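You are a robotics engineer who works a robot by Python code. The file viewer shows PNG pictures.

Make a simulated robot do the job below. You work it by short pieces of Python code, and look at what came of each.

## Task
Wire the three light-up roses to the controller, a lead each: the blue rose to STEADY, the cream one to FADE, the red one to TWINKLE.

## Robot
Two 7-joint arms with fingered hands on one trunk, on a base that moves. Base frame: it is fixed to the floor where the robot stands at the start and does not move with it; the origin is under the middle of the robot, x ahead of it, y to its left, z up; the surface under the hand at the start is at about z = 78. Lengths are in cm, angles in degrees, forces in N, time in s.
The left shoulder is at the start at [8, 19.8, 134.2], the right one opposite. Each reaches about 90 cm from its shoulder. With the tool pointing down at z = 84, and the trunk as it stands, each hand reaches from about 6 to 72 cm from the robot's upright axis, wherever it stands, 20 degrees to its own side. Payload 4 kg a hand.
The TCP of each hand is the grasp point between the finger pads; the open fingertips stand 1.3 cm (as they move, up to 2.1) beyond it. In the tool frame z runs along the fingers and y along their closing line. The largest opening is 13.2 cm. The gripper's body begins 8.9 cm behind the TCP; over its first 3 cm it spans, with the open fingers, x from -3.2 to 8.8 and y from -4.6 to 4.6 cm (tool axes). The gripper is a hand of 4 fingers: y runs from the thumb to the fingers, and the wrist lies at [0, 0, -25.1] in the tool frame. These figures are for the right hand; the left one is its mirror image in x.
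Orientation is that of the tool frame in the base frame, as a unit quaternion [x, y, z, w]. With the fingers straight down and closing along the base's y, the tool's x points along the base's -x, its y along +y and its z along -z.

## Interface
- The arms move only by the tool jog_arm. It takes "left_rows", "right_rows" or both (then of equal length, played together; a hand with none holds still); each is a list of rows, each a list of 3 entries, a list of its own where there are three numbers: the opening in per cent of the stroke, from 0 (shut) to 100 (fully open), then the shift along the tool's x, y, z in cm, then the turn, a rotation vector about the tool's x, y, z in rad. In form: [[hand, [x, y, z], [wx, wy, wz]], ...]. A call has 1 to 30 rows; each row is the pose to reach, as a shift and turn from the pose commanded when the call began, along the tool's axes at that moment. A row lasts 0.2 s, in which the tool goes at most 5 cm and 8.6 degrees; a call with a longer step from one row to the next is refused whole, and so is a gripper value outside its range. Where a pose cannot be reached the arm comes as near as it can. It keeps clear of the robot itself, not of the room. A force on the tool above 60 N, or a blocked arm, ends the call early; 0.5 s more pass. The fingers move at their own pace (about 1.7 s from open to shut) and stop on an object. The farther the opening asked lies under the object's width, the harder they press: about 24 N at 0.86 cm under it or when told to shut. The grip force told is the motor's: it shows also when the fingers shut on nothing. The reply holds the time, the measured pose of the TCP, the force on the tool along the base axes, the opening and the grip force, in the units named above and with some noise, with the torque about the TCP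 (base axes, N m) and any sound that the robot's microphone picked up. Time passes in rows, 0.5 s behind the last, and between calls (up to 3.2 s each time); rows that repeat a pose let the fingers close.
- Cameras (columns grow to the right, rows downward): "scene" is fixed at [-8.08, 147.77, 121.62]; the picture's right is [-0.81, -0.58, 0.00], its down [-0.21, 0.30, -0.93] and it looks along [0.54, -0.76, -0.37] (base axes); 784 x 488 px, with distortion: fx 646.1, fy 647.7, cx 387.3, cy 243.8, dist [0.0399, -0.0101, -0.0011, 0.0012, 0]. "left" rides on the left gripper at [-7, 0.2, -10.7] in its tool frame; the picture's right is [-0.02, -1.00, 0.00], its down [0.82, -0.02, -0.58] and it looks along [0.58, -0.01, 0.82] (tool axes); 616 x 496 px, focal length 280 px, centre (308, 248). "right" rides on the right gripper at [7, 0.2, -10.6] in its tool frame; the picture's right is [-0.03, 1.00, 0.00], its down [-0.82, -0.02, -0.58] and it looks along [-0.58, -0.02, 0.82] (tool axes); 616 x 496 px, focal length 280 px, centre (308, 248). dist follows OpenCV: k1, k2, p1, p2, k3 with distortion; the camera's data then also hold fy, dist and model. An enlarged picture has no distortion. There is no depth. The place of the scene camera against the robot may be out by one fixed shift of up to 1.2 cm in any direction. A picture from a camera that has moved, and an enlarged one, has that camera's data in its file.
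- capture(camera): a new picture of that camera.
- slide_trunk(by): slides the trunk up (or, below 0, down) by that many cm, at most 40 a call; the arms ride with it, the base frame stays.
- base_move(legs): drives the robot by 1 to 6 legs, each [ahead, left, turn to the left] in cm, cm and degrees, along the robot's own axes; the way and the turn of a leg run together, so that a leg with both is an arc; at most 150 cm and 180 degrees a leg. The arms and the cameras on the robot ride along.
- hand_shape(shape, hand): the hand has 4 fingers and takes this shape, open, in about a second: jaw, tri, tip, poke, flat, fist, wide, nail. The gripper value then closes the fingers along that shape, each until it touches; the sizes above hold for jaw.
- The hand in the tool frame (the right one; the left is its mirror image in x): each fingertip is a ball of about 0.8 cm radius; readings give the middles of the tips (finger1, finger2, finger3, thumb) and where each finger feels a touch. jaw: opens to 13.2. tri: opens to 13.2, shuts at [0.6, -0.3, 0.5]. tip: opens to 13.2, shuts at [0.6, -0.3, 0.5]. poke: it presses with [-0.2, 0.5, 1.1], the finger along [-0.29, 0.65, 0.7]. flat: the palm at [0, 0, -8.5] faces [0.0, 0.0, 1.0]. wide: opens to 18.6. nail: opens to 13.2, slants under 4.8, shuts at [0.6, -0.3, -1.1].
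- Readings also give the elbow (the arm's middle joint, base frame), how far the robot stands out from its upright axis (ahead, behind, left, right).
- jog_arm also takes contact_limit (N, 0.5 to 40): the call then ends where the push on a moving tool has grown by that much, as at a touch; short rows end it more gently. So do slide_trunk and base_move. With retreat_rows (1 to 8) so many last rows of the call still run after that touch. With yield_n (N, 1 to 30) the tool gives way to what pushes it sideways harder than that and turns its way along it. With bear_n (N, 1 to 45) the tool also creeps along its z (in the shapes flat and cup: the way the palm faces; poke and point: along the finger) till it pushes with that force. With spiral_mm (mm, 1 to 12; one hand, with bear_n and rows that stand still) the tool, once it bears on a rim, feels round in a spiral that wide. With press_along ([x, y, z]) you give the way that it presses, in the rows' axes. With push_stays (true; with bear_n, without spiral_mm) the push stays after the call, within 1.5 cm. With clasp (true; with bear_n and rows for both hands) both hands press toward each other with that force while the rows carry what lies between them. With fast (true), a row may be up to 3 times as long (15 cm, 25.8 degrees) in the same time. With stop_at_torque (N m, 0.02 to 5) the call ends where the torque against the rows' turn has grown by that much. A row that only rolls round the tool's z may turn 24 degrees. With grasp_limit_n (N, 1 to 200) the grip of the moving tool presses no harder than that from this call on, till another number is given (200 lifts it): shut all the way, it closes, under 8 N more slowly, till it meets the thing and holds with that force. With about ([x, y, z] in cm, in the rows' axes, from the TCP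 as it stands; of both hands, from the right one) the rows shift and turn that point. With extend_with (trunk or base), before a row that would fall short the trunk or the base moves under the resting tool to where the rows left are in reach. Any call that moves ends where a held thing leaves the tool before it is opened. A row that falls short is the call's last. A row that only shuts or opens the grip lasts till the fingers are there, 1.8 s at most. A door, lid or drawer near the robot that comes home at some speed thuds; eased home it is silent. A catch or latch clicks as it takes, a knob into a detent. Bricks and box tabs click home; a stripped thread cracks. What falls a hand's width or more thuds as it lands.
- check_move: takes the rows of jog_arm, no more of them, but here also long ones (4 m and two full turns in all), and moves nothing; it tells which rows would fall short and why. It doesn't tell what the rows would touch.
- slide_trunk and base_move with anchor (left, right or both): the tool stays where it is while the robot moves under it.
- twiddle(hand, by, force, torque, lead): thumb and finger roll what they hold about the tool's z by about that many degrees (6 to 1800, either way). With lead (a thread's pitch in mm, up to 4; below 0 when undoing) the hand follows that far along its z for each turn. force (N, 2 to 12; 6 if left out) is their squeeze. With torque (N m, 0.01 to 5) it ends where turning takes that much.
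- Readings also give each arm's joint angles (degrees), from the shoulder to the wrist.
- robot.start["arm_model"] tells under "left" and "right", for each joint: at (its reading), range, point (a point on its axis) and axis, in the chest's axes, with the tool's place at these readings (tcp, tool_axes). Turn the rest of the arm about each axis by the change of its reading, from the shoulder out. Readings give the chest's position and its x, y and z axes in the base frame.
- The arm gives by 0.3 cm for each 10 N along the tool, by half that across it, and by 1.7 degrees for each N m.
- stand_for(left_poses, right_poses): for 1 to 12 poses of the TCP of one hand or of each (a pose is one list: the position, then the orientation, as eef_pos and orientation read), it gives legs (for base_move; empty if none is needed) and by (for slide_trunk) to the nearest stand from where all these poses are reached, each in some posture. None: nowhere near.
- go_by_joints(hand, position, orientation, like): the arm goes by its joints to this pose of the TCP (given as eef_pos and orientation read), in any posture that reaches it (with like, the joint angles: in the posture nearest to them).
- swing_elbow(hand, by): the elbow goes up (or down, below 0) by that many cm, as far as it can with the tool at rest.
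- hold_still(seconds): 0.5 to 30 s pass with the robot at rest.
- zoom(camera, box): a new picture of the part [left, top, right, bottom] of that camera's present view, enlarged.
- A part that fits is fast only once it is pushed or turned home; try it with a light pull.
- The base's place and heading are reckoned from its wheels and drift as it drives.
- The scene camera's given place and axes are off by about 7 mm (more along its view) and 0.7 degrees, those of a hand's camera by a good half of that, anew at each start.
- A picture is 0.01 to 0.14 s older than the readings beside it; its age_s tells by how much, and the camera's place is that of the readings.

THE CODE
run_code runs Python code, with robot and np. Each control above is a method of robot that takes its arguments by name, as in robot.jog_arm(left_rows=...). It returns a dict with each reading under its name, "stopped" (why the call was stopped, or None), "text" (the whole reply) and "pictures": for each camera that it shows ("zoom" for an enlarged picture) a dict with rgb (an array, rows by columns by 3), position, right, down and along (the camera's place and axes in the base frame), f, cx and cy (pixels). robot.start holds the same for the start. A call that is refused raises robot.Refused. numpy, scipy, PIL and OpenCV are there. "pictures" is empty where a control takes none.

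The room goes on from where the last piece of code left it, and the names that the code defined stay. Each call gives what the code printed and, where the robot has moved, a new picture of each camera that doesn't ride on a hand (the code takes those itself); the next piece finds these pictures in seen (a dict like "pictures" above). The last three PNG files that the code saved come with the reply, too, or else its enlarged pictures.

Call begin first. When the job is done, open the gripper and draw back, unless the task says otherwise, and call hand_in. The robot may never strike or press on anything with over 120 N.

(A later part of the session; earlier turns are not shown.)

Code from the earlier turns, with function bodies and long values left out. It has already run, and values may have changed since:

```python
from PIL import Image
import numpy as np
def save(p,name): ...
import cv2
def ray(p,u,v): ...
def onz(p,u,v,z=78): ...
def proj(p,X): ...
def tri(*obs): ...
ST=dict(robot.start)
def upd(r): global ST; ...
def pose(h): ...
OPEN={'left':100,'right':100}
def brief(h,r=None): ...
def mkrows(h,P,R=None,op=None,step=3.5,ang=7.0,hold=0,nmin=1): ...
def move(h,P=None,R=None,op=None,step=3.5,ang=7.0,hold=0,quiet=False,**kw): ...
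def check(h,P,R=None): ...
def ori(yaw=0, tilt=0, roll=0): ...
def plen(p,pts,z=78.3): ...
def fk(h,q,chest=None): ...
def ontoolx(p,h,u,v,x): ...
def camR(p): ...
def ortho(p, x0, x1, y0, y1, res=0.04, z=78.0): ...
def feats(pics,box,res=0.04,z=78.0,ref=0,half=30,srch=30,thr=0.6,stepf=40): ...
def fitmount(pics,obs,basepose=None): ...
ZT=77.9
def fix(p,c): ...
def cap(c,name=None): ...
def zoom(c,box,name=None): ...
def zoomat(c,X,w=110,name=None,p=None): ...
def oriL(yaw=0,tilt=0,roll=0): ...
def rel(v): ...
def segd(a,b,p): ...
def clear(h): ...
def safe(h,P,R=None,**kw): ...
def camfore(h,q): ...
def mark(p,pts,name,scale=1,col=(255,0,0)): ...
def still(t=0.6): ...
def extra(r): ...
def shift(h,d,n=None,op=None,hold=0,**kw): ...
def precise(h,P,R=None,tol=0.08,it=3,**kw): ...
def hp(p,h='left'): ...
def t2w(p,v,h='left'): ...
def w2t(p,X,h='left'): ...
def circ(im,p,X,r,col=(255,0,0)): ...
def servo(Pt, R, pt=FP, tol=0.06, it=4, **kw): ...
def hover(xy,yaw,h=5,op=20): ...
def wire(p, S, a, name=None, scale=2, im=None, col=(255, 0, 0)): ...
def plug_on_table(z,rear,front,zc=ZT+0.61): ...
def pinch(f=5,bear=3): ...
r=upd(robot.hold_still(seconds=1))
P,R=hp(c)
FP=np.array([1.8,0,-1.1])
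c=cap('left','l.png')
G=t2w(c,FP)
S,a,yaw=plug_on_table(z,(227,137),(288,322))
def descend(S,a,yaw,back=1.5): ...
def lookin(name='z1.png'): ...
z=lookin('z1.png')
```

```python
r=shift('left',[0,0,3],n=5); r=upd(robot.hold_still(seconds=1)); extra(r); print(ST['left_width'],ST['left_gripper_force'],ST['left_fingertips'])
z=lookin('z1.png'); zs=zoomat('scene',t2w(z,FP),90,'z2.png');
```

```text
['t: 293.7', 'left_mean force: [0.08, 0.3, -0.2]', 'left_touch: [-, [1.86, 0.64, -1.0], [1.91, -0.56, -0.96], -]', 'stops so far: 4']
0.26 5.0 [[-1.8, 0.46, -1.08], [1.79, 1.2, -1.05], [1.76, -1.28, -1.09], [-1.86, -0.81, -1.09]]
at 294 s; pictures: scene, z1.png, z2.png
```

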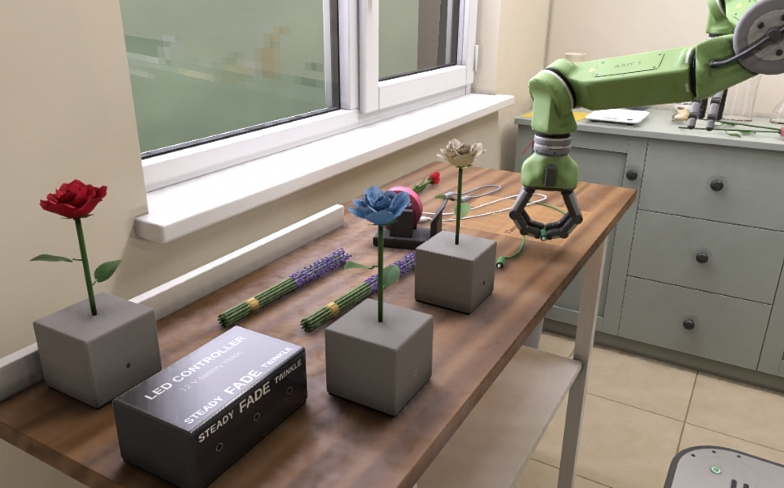

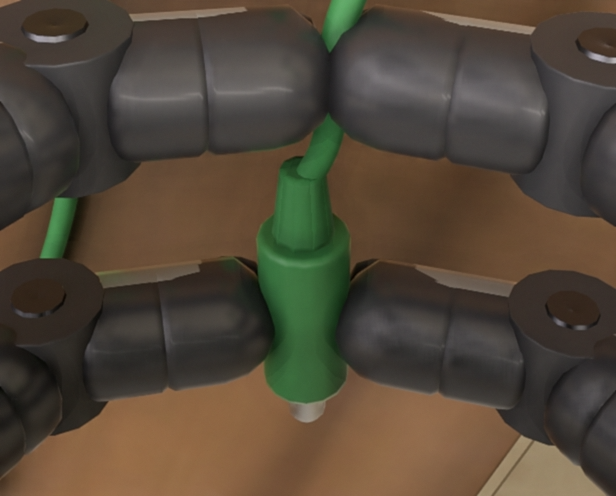

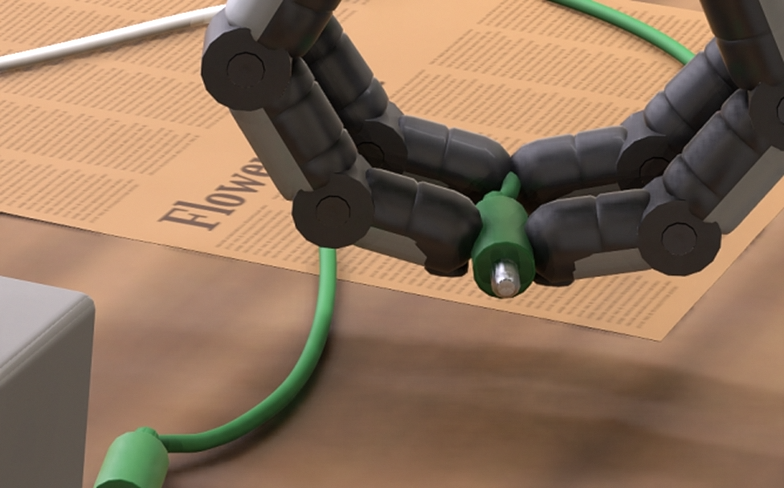

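```python
ims=[];ims2=[]
def touch():
    t=[l for l in ST['text'].split('\n') if l.startswith('left_touch')]; return t[0] if t else 'no touch'
for f in [8,12,16]:
    shift('left',[0,0,0],op=0,hold=5,grasp_limit_n=f); r=upd(robot.hold_still(seconds=1.5))
    print(f,ST['left_gripper_force'],ST['left_fingertips'][1:3],touch())
    z=lookin(None); ims.append(z['rgb']); ims2.append(zoomat('scene',t2w(z,FP),70)['rgb'])
    tz=ST['left_touch'] if 'left_touch' in ST else None
    try:
        if tz[1][2]-ST['left_fingertips'][1][2]>0.28: print('creeping'); break
    except Exception as e: print(e,tz)
Image.fromarray(np.hstack(ims)).save('a.png');Image.fromarray(np.hstack(ims2)).save('b.png')
```

```text
8 8.0 [[1.73, 1.13, -1.17], [1.78, -1.11, -1.11]] left_touch: [-, [1.78, 0.63, -1.06], [1.81, -0.67, -1.0], -]
12 11.9 [[1.73, 1.13, -1.17], [1.78, -1.11, -1.11]] left_touch: [-, [1.84, 0.63, -1.04], [1.92, -0.7, -1.08], -]
16 16.1 [[1.73, 1.13, -1.17], [1.84, -1.01, -1.07]] left_touch: [-, [1.86, 0.51, -0.91], [1.97, -0.51, -0.88], -]
at 302 s; pictures: scene, a.png
```

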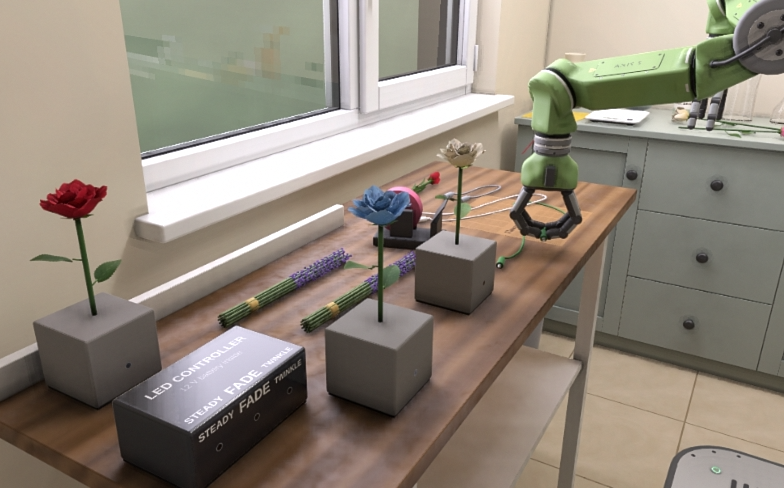

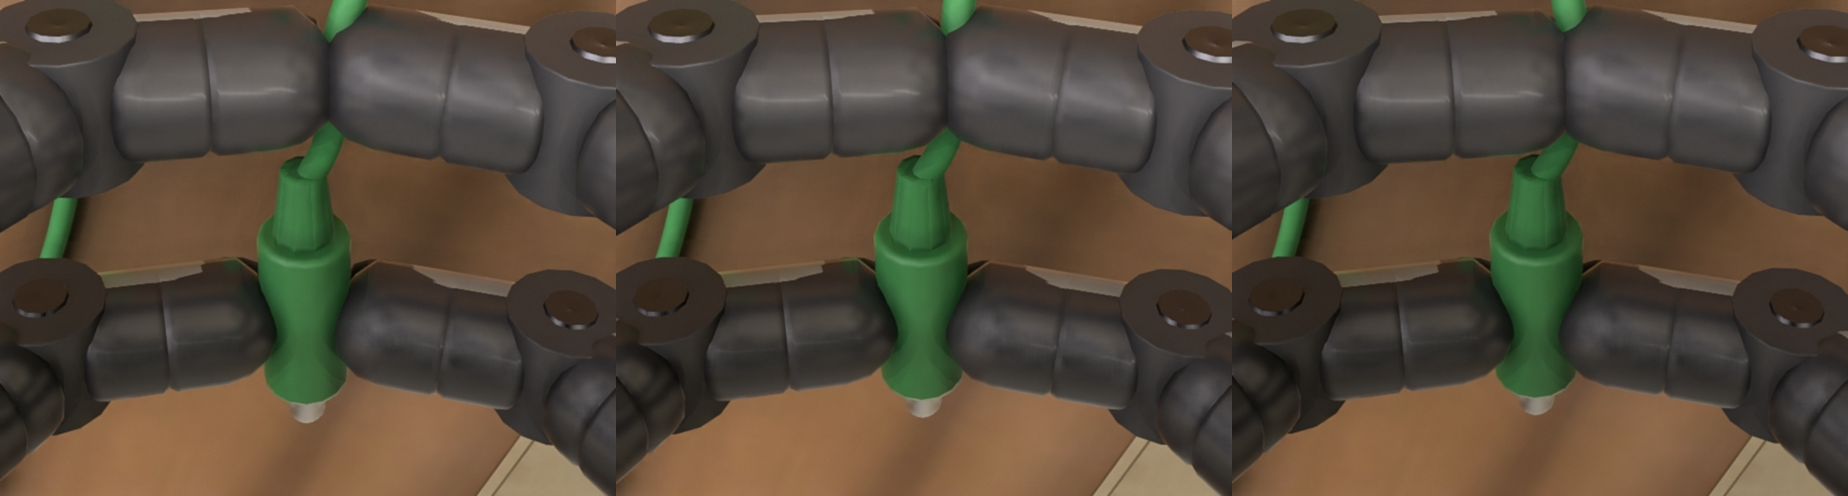

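```python
def goFP(X,yaw,tilt=0,roll=0,**kw):
    R=oriL(yaw,tilt,roll); kw.setdefault('step',2.0); kw.setdefault('ang',6); kw.setdefault('quiet',True)
    return safe('left',np.array(X,float)-R.apply(FP),R,**kw)
goFP([29,55,85],55) and goFP([25.5,62,84],15,3) and goFP([25.5,69,82],6.5,5)
clear('left'); still(); print(touch(),ST['left_gripper_force'])
c=cap('left','l.png'); z=zoom('left',[228,200,388,360],'z1.png'); zs=zoomat('scene',t2w(z,FP)+[2,0,0],110,'z2.png');
```

```text
left clear(arm,hand) {'cream': (6.6, 6.7), 'blue': (20.8, 21.9), 'red': (49.4, 50.6)} elbow [ -1.69  49.68 112.48]
left_touch: [-, [1.93, 0.53, -0.66], [1.91, -0.49, -0.78], -] 16.4
at 310 s; pictures: scene, l.png, z1.png, z2.png
```

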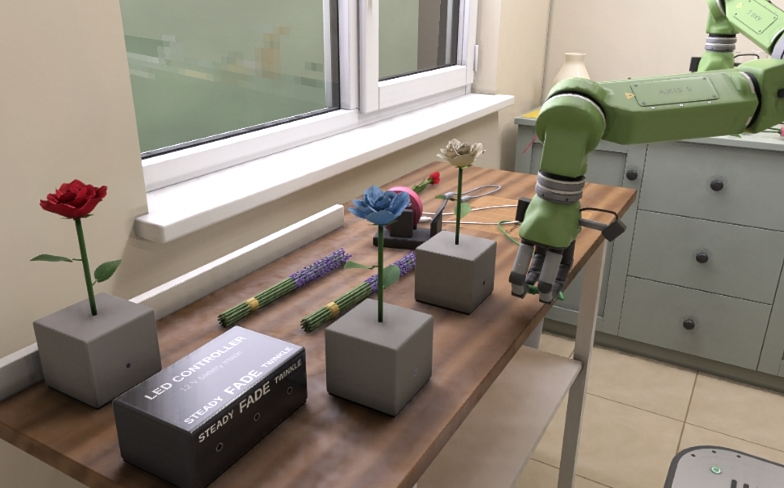

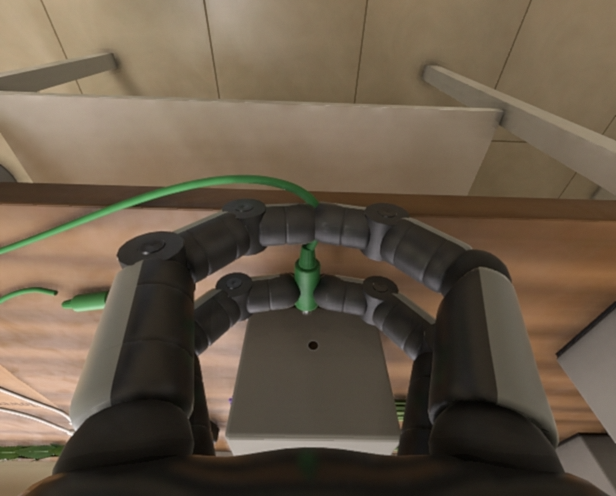

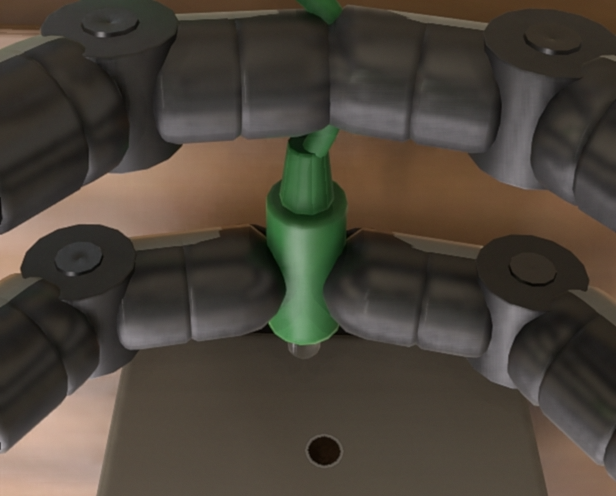

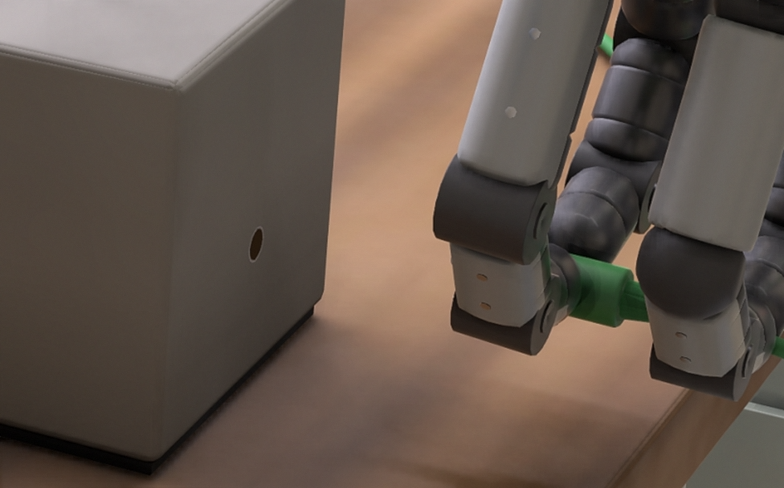

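```python
zoom('left',[20,260,130,340],'z1.png')
zoom('scene',[470,180,640,310],'z2.png')
still(2); print(touch(),ST['left_fingertips'])
zoom('left',[268,245,348,325],'z3.png');
```

```text
left_touch: [-, [2.01, 0.49, -0.69], [1.91, -0.56, -0.82], -] [[-1.85, 0.28, -1.25], [1.82, 1.09, -1.17], [1.72, -0.98, -1.06], [-1.88, -0.61, -1.11]]
at 312 s; pictures: scene, z1.png, z2.png, z3.png
```

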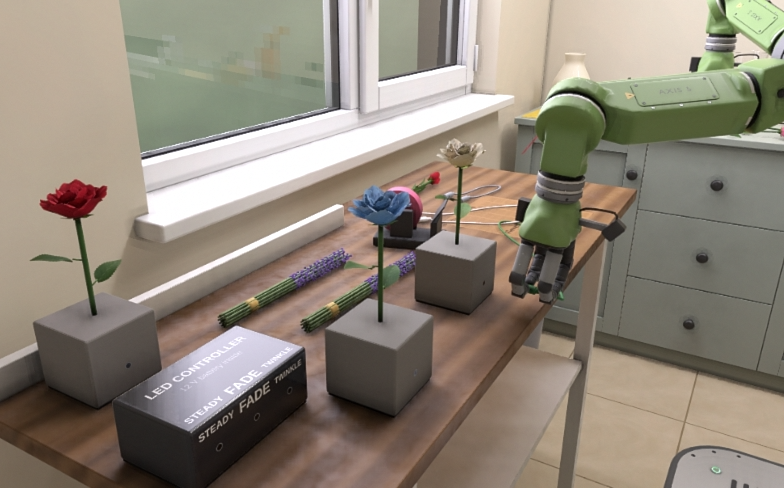

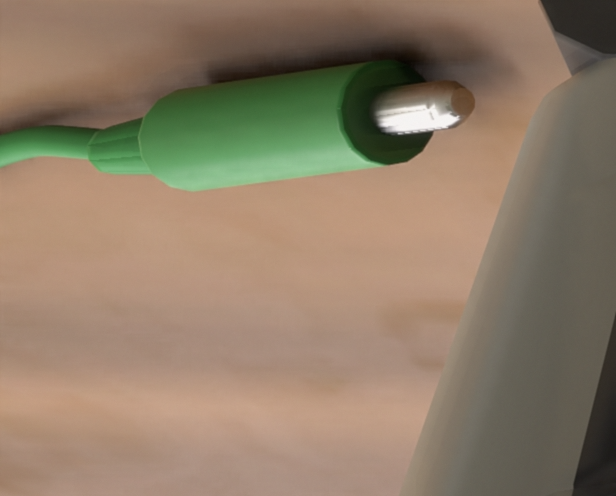

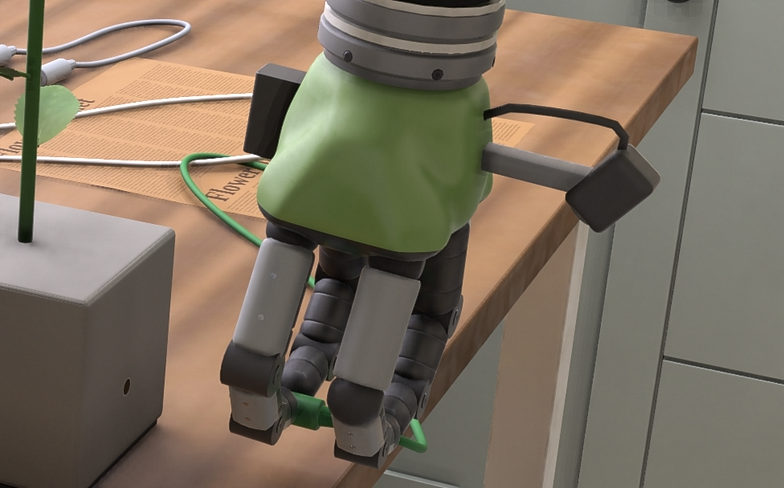

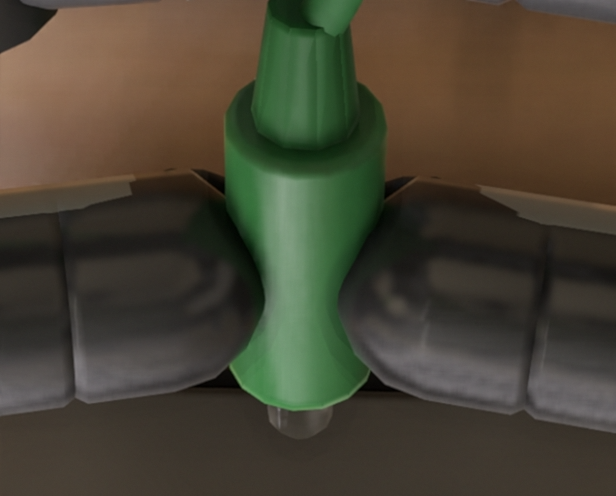

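```python
def tray(p,u,v):
    P,R=hp(p); o,d=ray(p,u,v); return R.inv().apply(o-P),R.inv().apply(d)
def tz(p,u,v,z):
    o,d=tray(p,u,v); return o+d*(z-o[2])/d[2]
zz=lookin(None)
print('on table: rear top',tz(zz,299,266,-1.47),'shoulder top',tz(zz,296,408,-1.47),'pin end',tz(zz,295,430,-1.0),'tail top',tz(zz,302,180,-1.15))
z3=zoom('left',[268,245,348,325])
print('now: rear top',tz(z3,305,174,-1.4),'shoulder top',tz(z3,300,410.5,-1.4),'pin end',tz(z3,300,439,-0.93))
c=cap('left'); v1=zoom('left',[283,320,345,370],'z0.png')
goFP([24,72.5,86],6.5,5)
c=cap('left'); X0=onz(v1,308,248,81); v2=zoomat('left',X0,62,'z1.png',c)
goFP([24,66,82],6.5,12)
c=cap('left'); v3=zoomat('left',X0,62,'z2.png',c); print(touch())
```

```text
on table: rear top [ 0.65  0.08 -1.47] shoulder top [ 3.3   0.08 -1.47] pin end [ 4.33  0.09 -1.  ] tail top [-0.46  0.06 -1.15]
now: rear top [ 0.59 -0.01 -1.4 ] shoulder top [ 3.08 -0.02 -1.4 ] pin end [ 3.96 -0.04 -0.93]
left_touch: [-, [2.05, 0.5, -0.65], [1.9, -0.48, -0.79], -]
at 315 s; pictures: scene, z0.png, z1.png, z2.png
```

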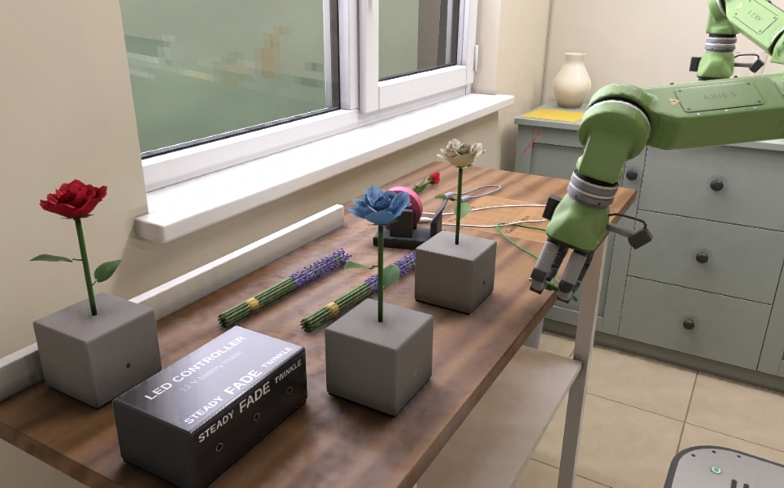

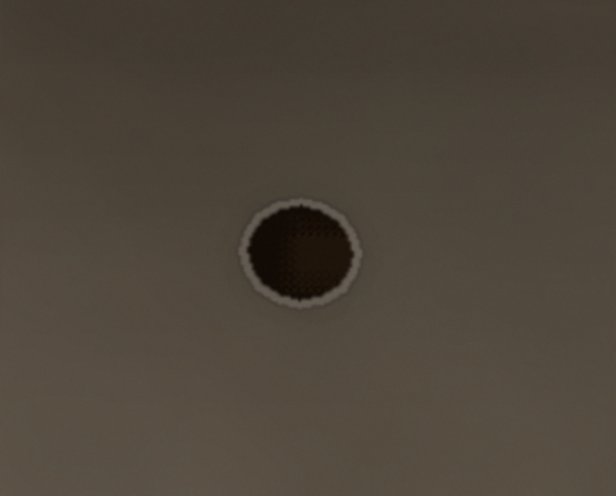

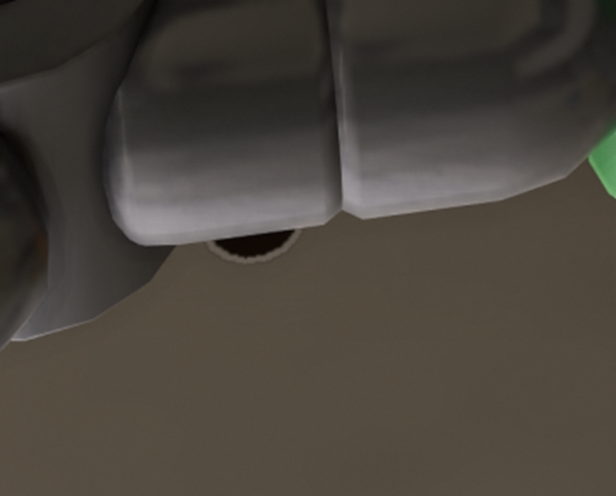

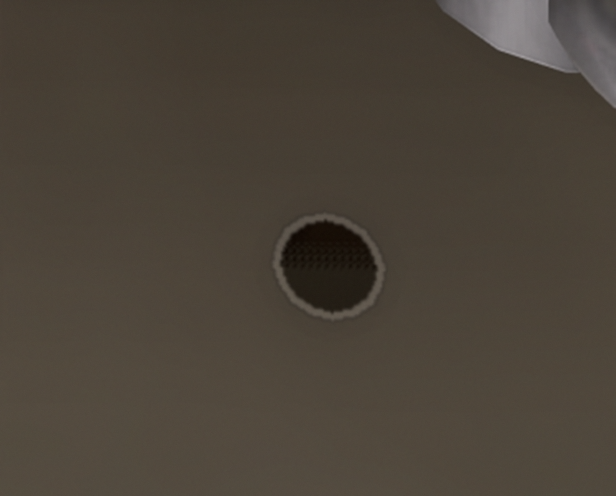

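```python
SK,res=tri((v1,300.5,253),(v3,329.5,266.5),(v2,252,218)); print('socket',SK,res, tri((v1,300.5,253),(v3,329.5,266.5))[0])
c=cap('left','l.png')
def plug_tool(x=3.27,y=0.0,z=-0.6,pitch=3.5,yaw=0):
    return np.array([x,y,z]), np.array([np.cos(np.radians(pitch))*np.cos(np.radians(yaw)),np.sin(np.radians(yaw)),np.sin(np.radians(pitch))])
ST_,AT_=plug_tool(3.2,-0.02,-0.6,3.5)
def aim(SK,yaw,gap,tilt,roll=0,dz=0,dy=0,**kw):
    n=np.array([np.cos(np.radians(yaw)),np.sin(np.radians(yaw)),0]); l=np.array([-n[1],n[0],0])
    return servo(SK-n*gap+[0,0,dz]+l*dy,oriL(yaw,tilt,roll),pt=ST_+0.9*AT_,**kw)
c=aim(SK,7,2.0,4.5)
clear('left')
zh=zoom('left',[258,250,358,350]); zs=zoomat('scene',SK+[-3,0,0],100)
P,R=hp(zh); wire(zh,P+R.apply(ST_),R.apply(AT_),'z1.png'); im=wire(zs,P+R.apply(ST_),R.apply(AT_)); u,v=proj(zs,SK)*2; cv2.drawMarker(im,(int(u),int(v)),(0,255,255),cv2.MARKER_CROSS,15,1); Image.fromarray(im).save('z2.png'); print(u,v)
```

```text
socket [31.06 70.19 81.89] [0.11 0.12 0.08] [31.84 70.4  81.46]
servo err [0.16 0.12 0.17] ang 0.2 F [0.3, 0.3, 0.4]
left clear(arm,hand) {'cream': (5.2, 5.3), 'blue': (20.2, 21.3), 'red': (48.3, 49.5)} elbow [ -0.54  50.3  112.54]
500.2476898581956 413.58179186988593
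at 318 s; pictures: scene, l.png, z1.png, z2.png
```

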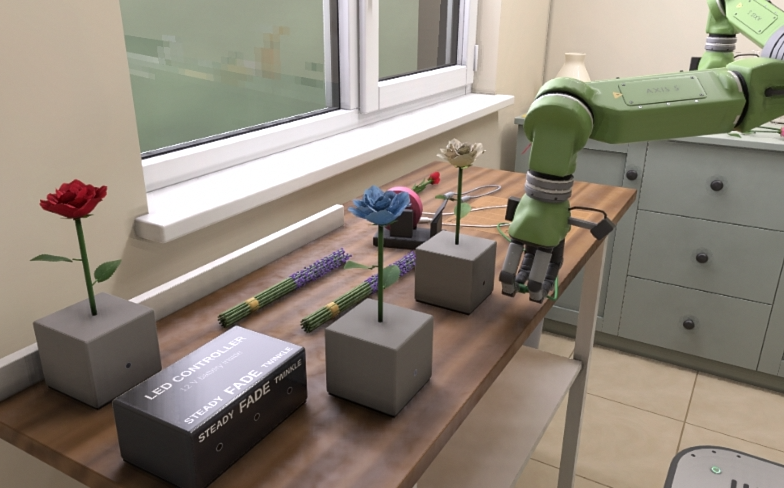

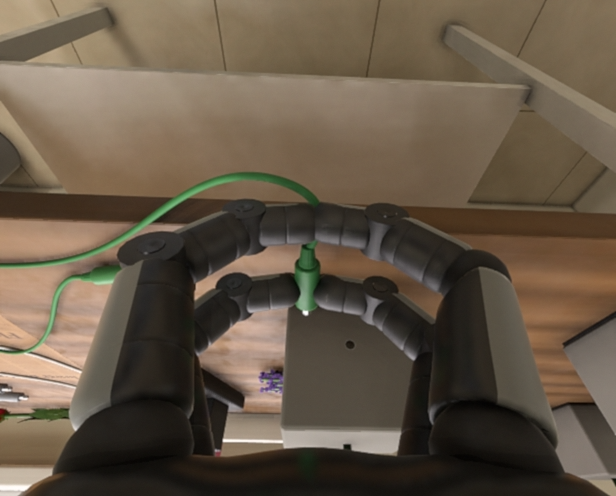

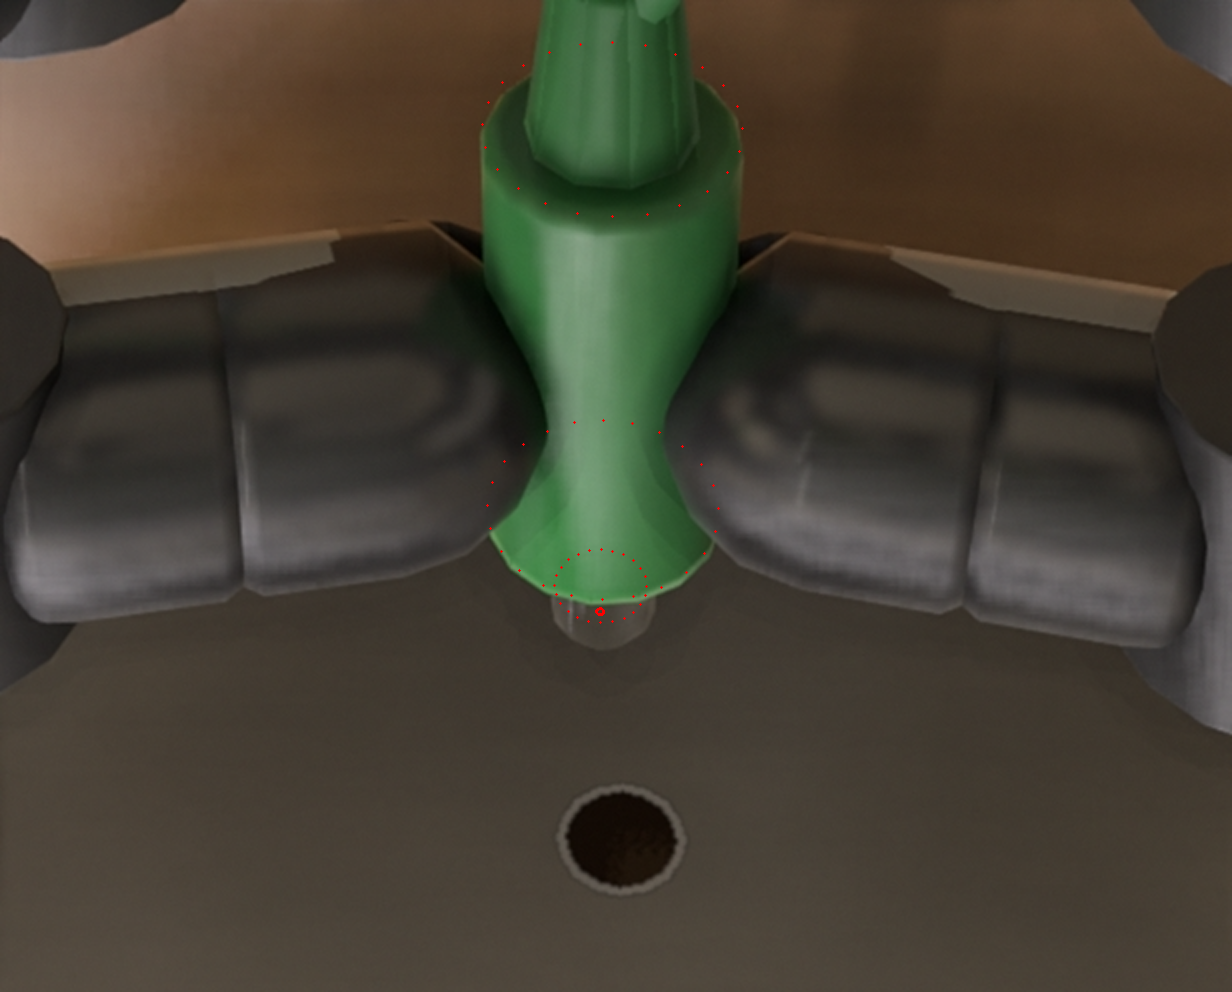

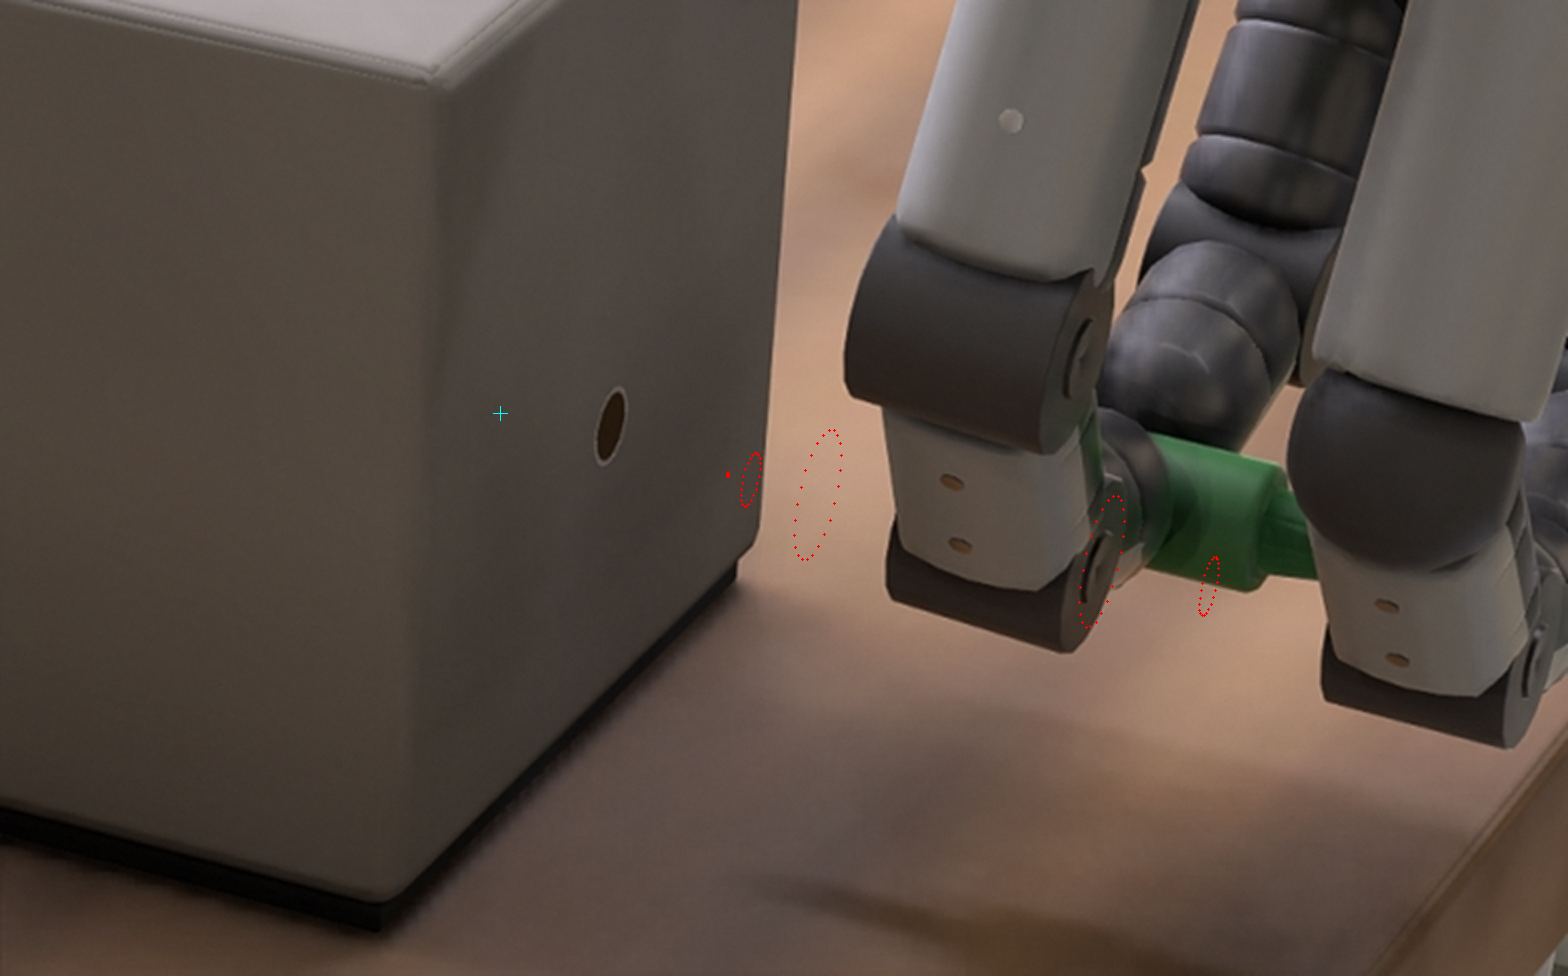

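```python
def findring(p,X,win=70,dia=0.80):
    # fit the light ring of a socket: template match with the predicted ellipse
    g=cv2.cvtColor(np.asarray(p['rgb']).astype('uint8'),cv2.COLOR_RGB2GRAY).astype('float32')
    g=cv2.GaussianBlur(g,(0,0),1.2)-cv2.GaussianBlur(g,(0,0),5)
    l=np.array([-np.sin(np.radians(7)),np.cos(np.radians(7)),0]); best=None; c0=proj(p,X)
    for d in np.arange(0.66,0.9,0.015):
        pts=np.array([proj(p,X+d/2*(np.cos(t)*l+np.sin(t)*np.array([0,0,1.]))) for t in np.linspace(0,2*np.pi,200)])-c0
        m=int(np.abs(pts).max())+3; K=np.zeros((2*m+1,2*m+1),'float32')
        for x,y in pts: K[int(round(y))+m,int(round(x))+m]+=1/200
        r=cv2.filter2D(np.clip(g,-8,8),-1,K,borderType=cv2.BORDER_CONSTANT); r=cv2.GaussianBlur(r,(0,0),0.8)
        i,j=np.unravel_index(r.argmax(),r.shape)
        if best is None or r[i,j]>best[0]: best=(r[i,j],j+0.5,i+0.5,d)
    return best
def viewsock(X,w=80):
    still(0.7); c=cap('left'); z=zoomat('left',X,w,None,c); b=findring(z,X); print('  ring',np.round(b,2)); return (z,b[1],b[2])
X0=np.array([32.3,70.4,81.0]); V=[]
V.append(viewsock(X0))
goFP([25,75,82],-12,4); V.append(viewsock(X0))
goFP([23,70,82],7,25); V.append(viewsock(X0))
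goFP([25,66,82],22,4); V.append(viewsock(X0))
SK,res=tri(*V); print(SK,res); print(touch())
Image.fromarray(np.hstack([mark(v[0],[SK],None) for v in V])).resize((1640,330)).save('a.png')
```

```text
ring [  7.97 309.5  231.5    0.77]
  ring [  7.98 242.5  262.5    0.77]
  ring [  7.95 299.5  291.5    0.77]
  ring [  7.96 348.5  255.5    0.75]
[31.18 70.25 81.67] [0.08 0.06 0.05 0.04]
left_touch: [-, [1.97, 0.46, -0.67], [1.9, -0.41, -0.85], -]
at 325 s; pictures: scene, a.png
```

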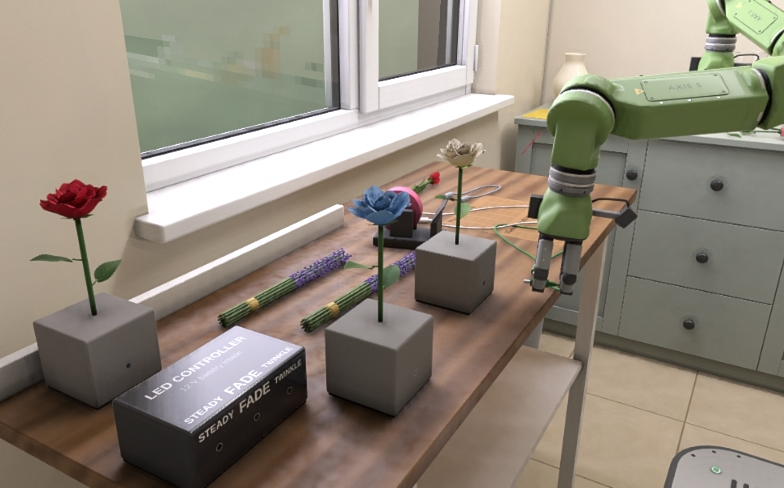

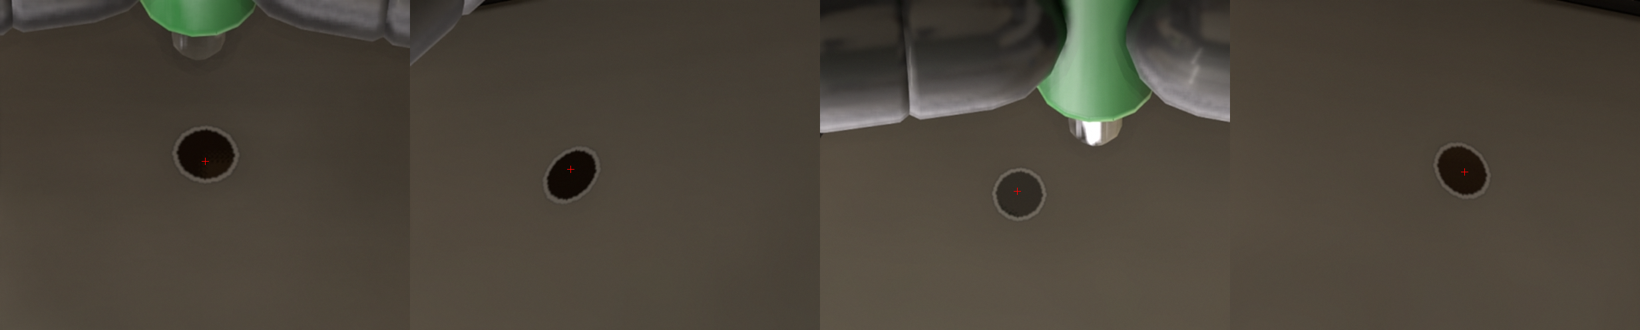

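```python
def tie(zs,X,u,v):
    q=dict(zs); o,d=ray(zs,u,v); e=(X-o)-((X-o)@d)*d; q['position']=o+e; return q,e
zs=zoomat('scene',SK+[-3,-2,0],100); b=findring(zs,SK); print(b)
zs2,e=tie(zs,SK,b[1],b[2]); print('scene shift',e)
zh=zoom('left',[258,250,358,350]); P,R=hp(zh)
im=wire(zs2,P+R.apply(ST_),R.apply(AT_)); u,v=proj(zs2,SK)*2; cv2.drawMarker(im,(int(u),int(v)),(0,255,255),cv2.MARKER_CROSS,15,1); Image.fromarray(im).save('z2.png')
```

```text
(np.float32(6.607062), np.float64(679.5), np.float64(25.5), np.float64(0.66))
scene shift [ 7.16  4.71 -4.44]
at 330 s; pictures: z2.png
```

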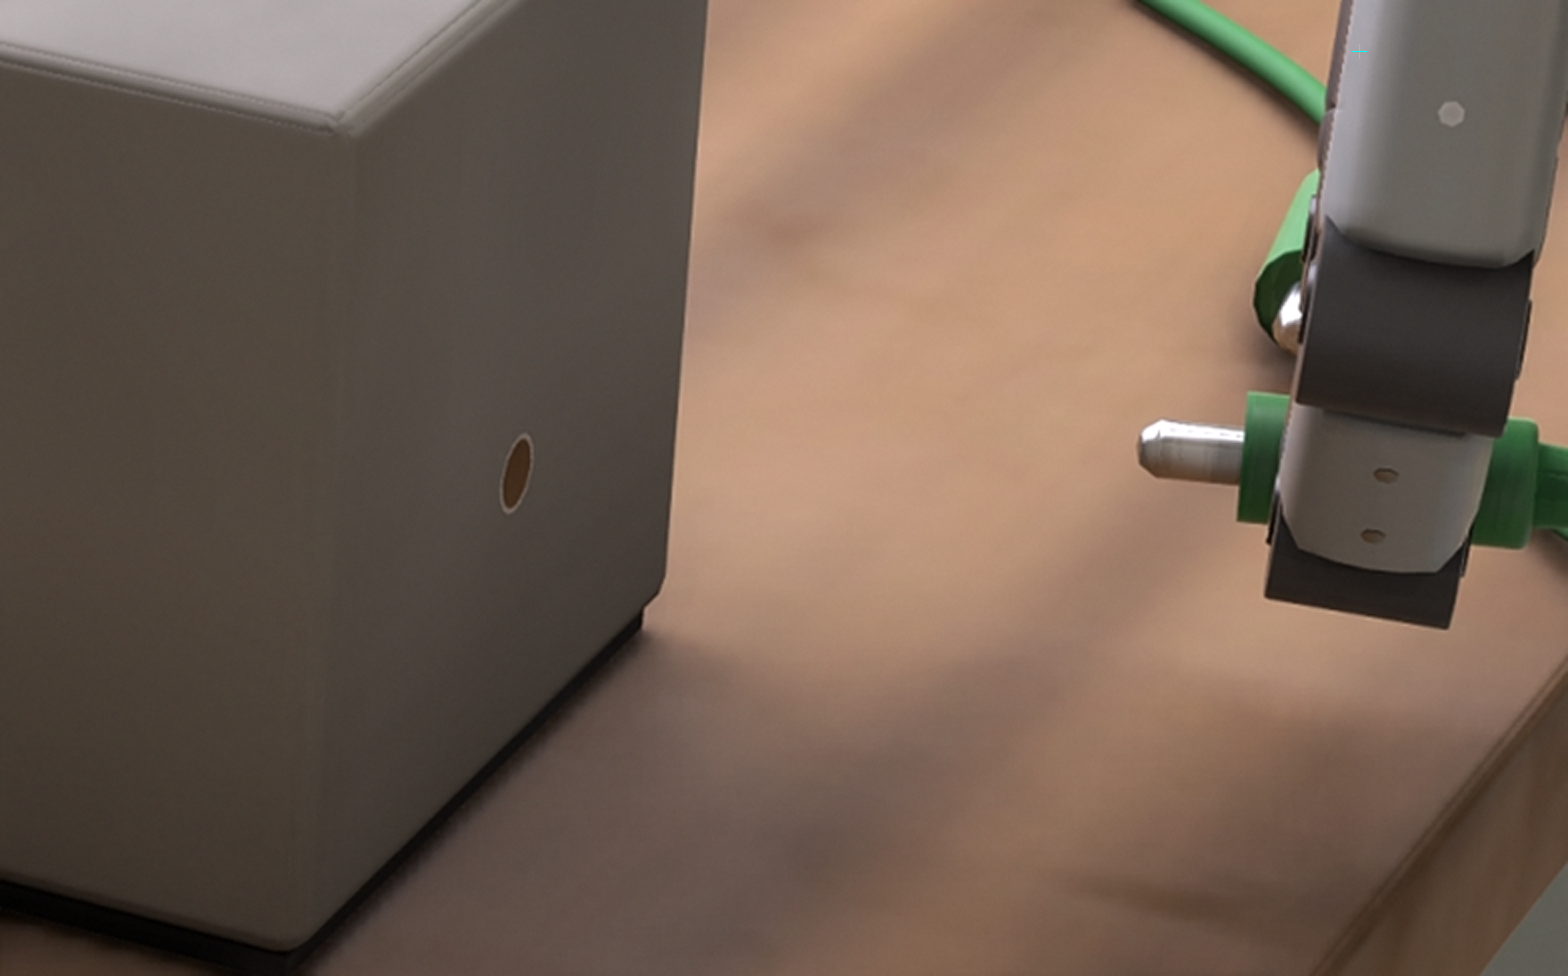

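```python
zs2,e=tie(zs,SK,516.5/2,473.5/2); print('scene shift',e)
im=wire(zs2,P+R.apply(ST_),R.apply(AT_)); Image.fromarray(im[250:750,1000:]).resize((1136,1000)).save('z2.png')
def onplane_t(p,u,v,P,R,y=0):
    o,d=ray(p,u,v); o=R.inv().apply(o-P); d=R.inv().apply(d); return o+d*(y-o[1])/d[1]
for n,uv in [('tip',(1138,448)),('shoulder',(1242,457)),('rear',(1533,484))]: print(n,onplane_t(zs2,uv[0]/2,uv[1]/2,P,R,-0.02))
```

```text
scene shift [ 1.02  0.56 -0.13]
tip [ 3.64 -0.02 -0.79]
shoulder [ 2.7  -0.02 -0.86]
rear [ 0.08 -0.02 -1.04]
at 330 s; pictures: z2.png
```

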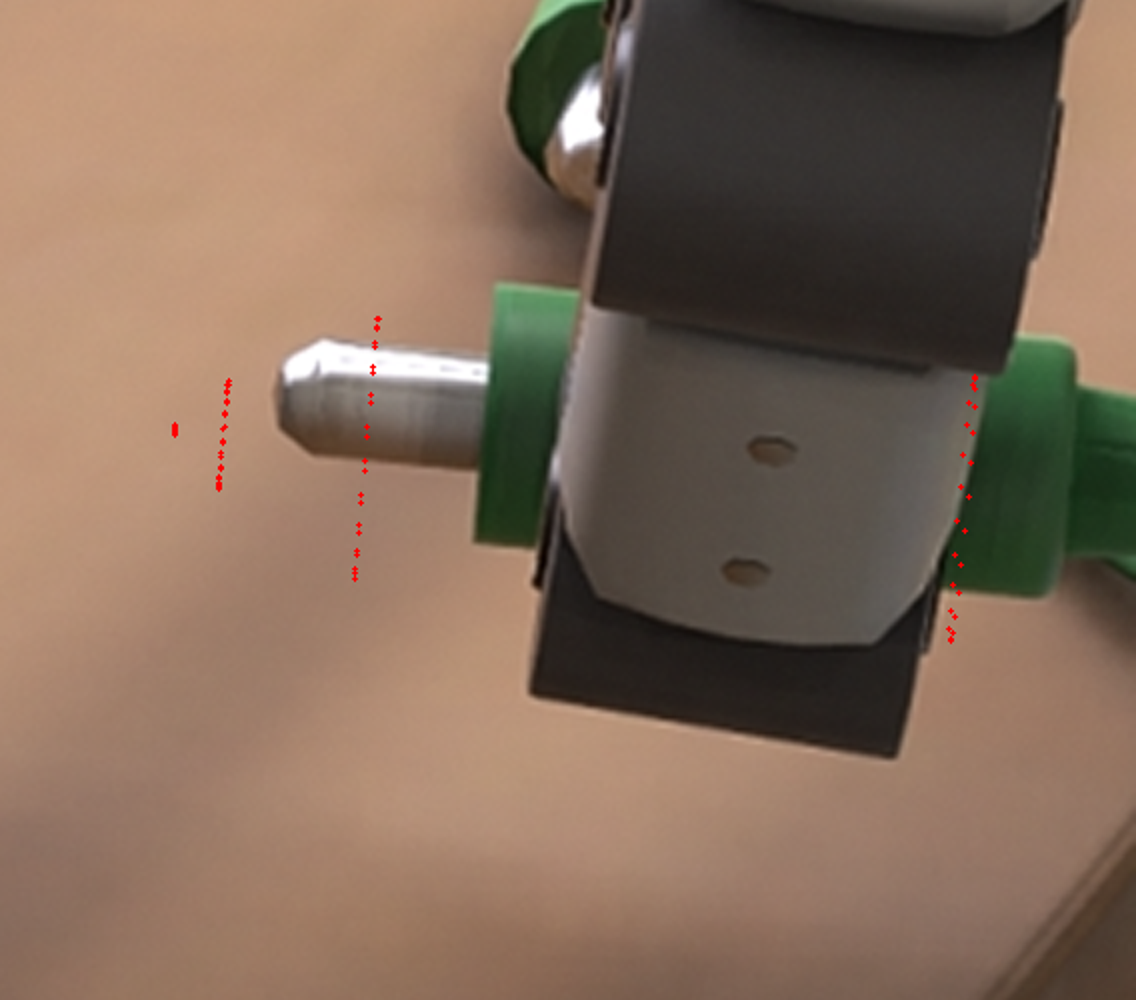

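```python
ST_,AT_=plug_tool(3.1,-0.02,-0.76,4)
SK=np.array([31.55,70.3,81.4]); YAW=7.0
def aim(SK,yaw,gap,tilt,roll=0,dz=0,dy=0,**kw):
    n=np.array([np.cos(np.radians(yaw)),np.sin(np.radians(yaw)),0]); l=np.array([-n[1],n[0],0])
    return servo(SK-n*gap+[0,0,dz]+l*dy,oriL(yaw,tilt,roll),pt=ST_+0.95*AT_,**kw)
def closeup(SK,name='z1.png',sname='z2.png'):
    still(0.6); zh=zoom('left',[272,285,344,343]); P,R=hp(zh); im=wire(zh,P+R.apply(ST_),R.apply(AT_))
    l=np.array([-np.sin(np.radians(YAW)),np.cos(np.radians(YAW)),0])
    for t in np.linspace(0,2*np.pi,36):
        u,v=proj(zh,SK+0.36*(np.cos(t)*l+np.sin(t)*np.array([0,0,1.])))*2; cv2.circle(im,(int(u),int(v)),1,(0,255,255),-1)
    Image.fromarray(im).save(name); zs=zoomat('scene',SK+[-2,0,0],90,sname); return zh,zs
aim(SK,YAW,2.0,4,it=2)
aim(SK,YAW,0.5,4,contact_limit=3); clear('left')
zh,zs=closeup(SK)
```

```text
servo err [0.01 0.14 0.  ] ang 0.3 F [0.0, -0.6, 0.4]
servo err [ 0.07 -0.06  0.04] ang 0.3 F [0.4, -0.4, -0.2]
left clear(arm,hand) {'cream': (2.9, 3.1), 'blue': (19.0, 20.3), 'red': (46.5, 47.9)} elbow [  1.42  51.5  112.8 ]
at 338 s; pictures: scene, z1.png, z2.png
```

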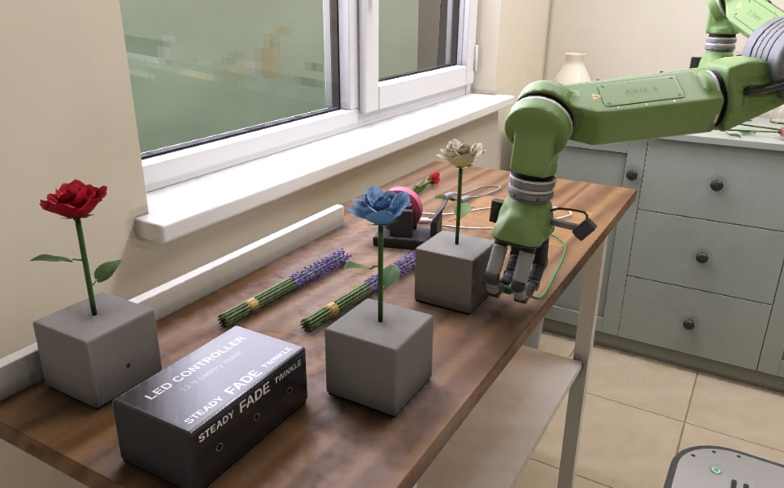

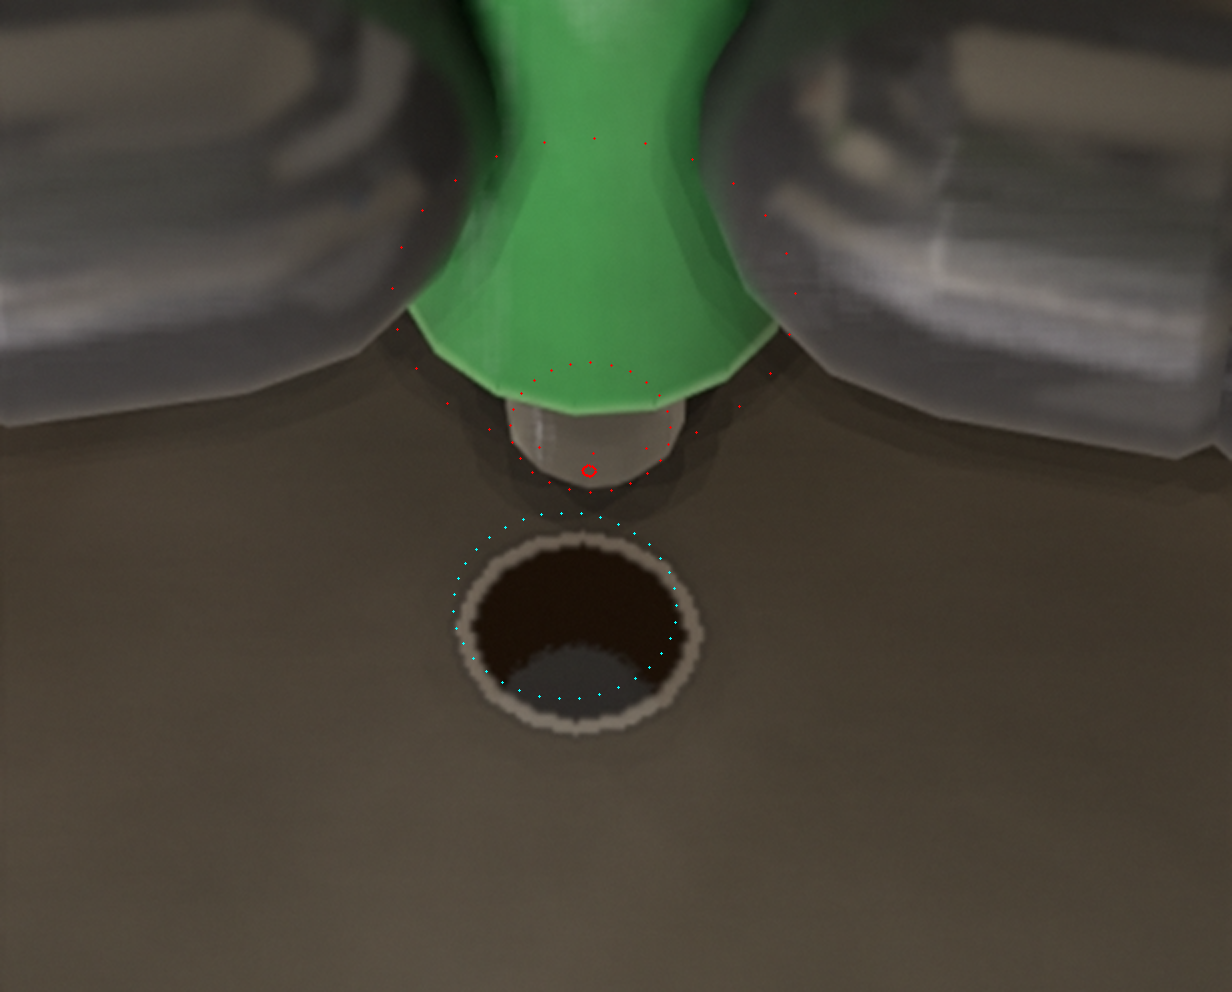

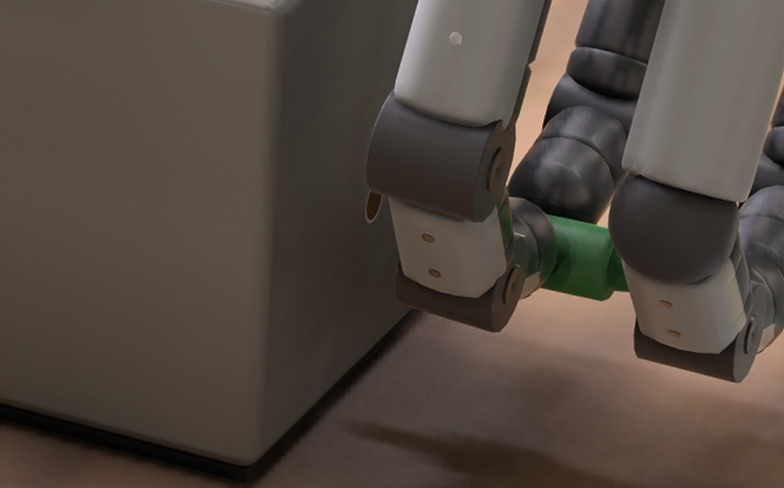

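```python
z3b=zoom('left',[268,245,348,325]); print(touch(),ST['left_fingertips'],ST['left_gripper_force'])
Image.fromarray(np.hstack([z3['rgb'],z3b['rgb']])).save('a.png')
```

```text
left_touch: [-, [1.92, 0.64, -0.61], [1.91, -0.49, -0.71], -] [[-1.84, 0.19, -1.21], [1.82, 1.09, -1.17], [1.72, -0.98, -1.06], [-1.88, -0.61, -1.11]] 15.8
at 338 s; pictures: a.png
```

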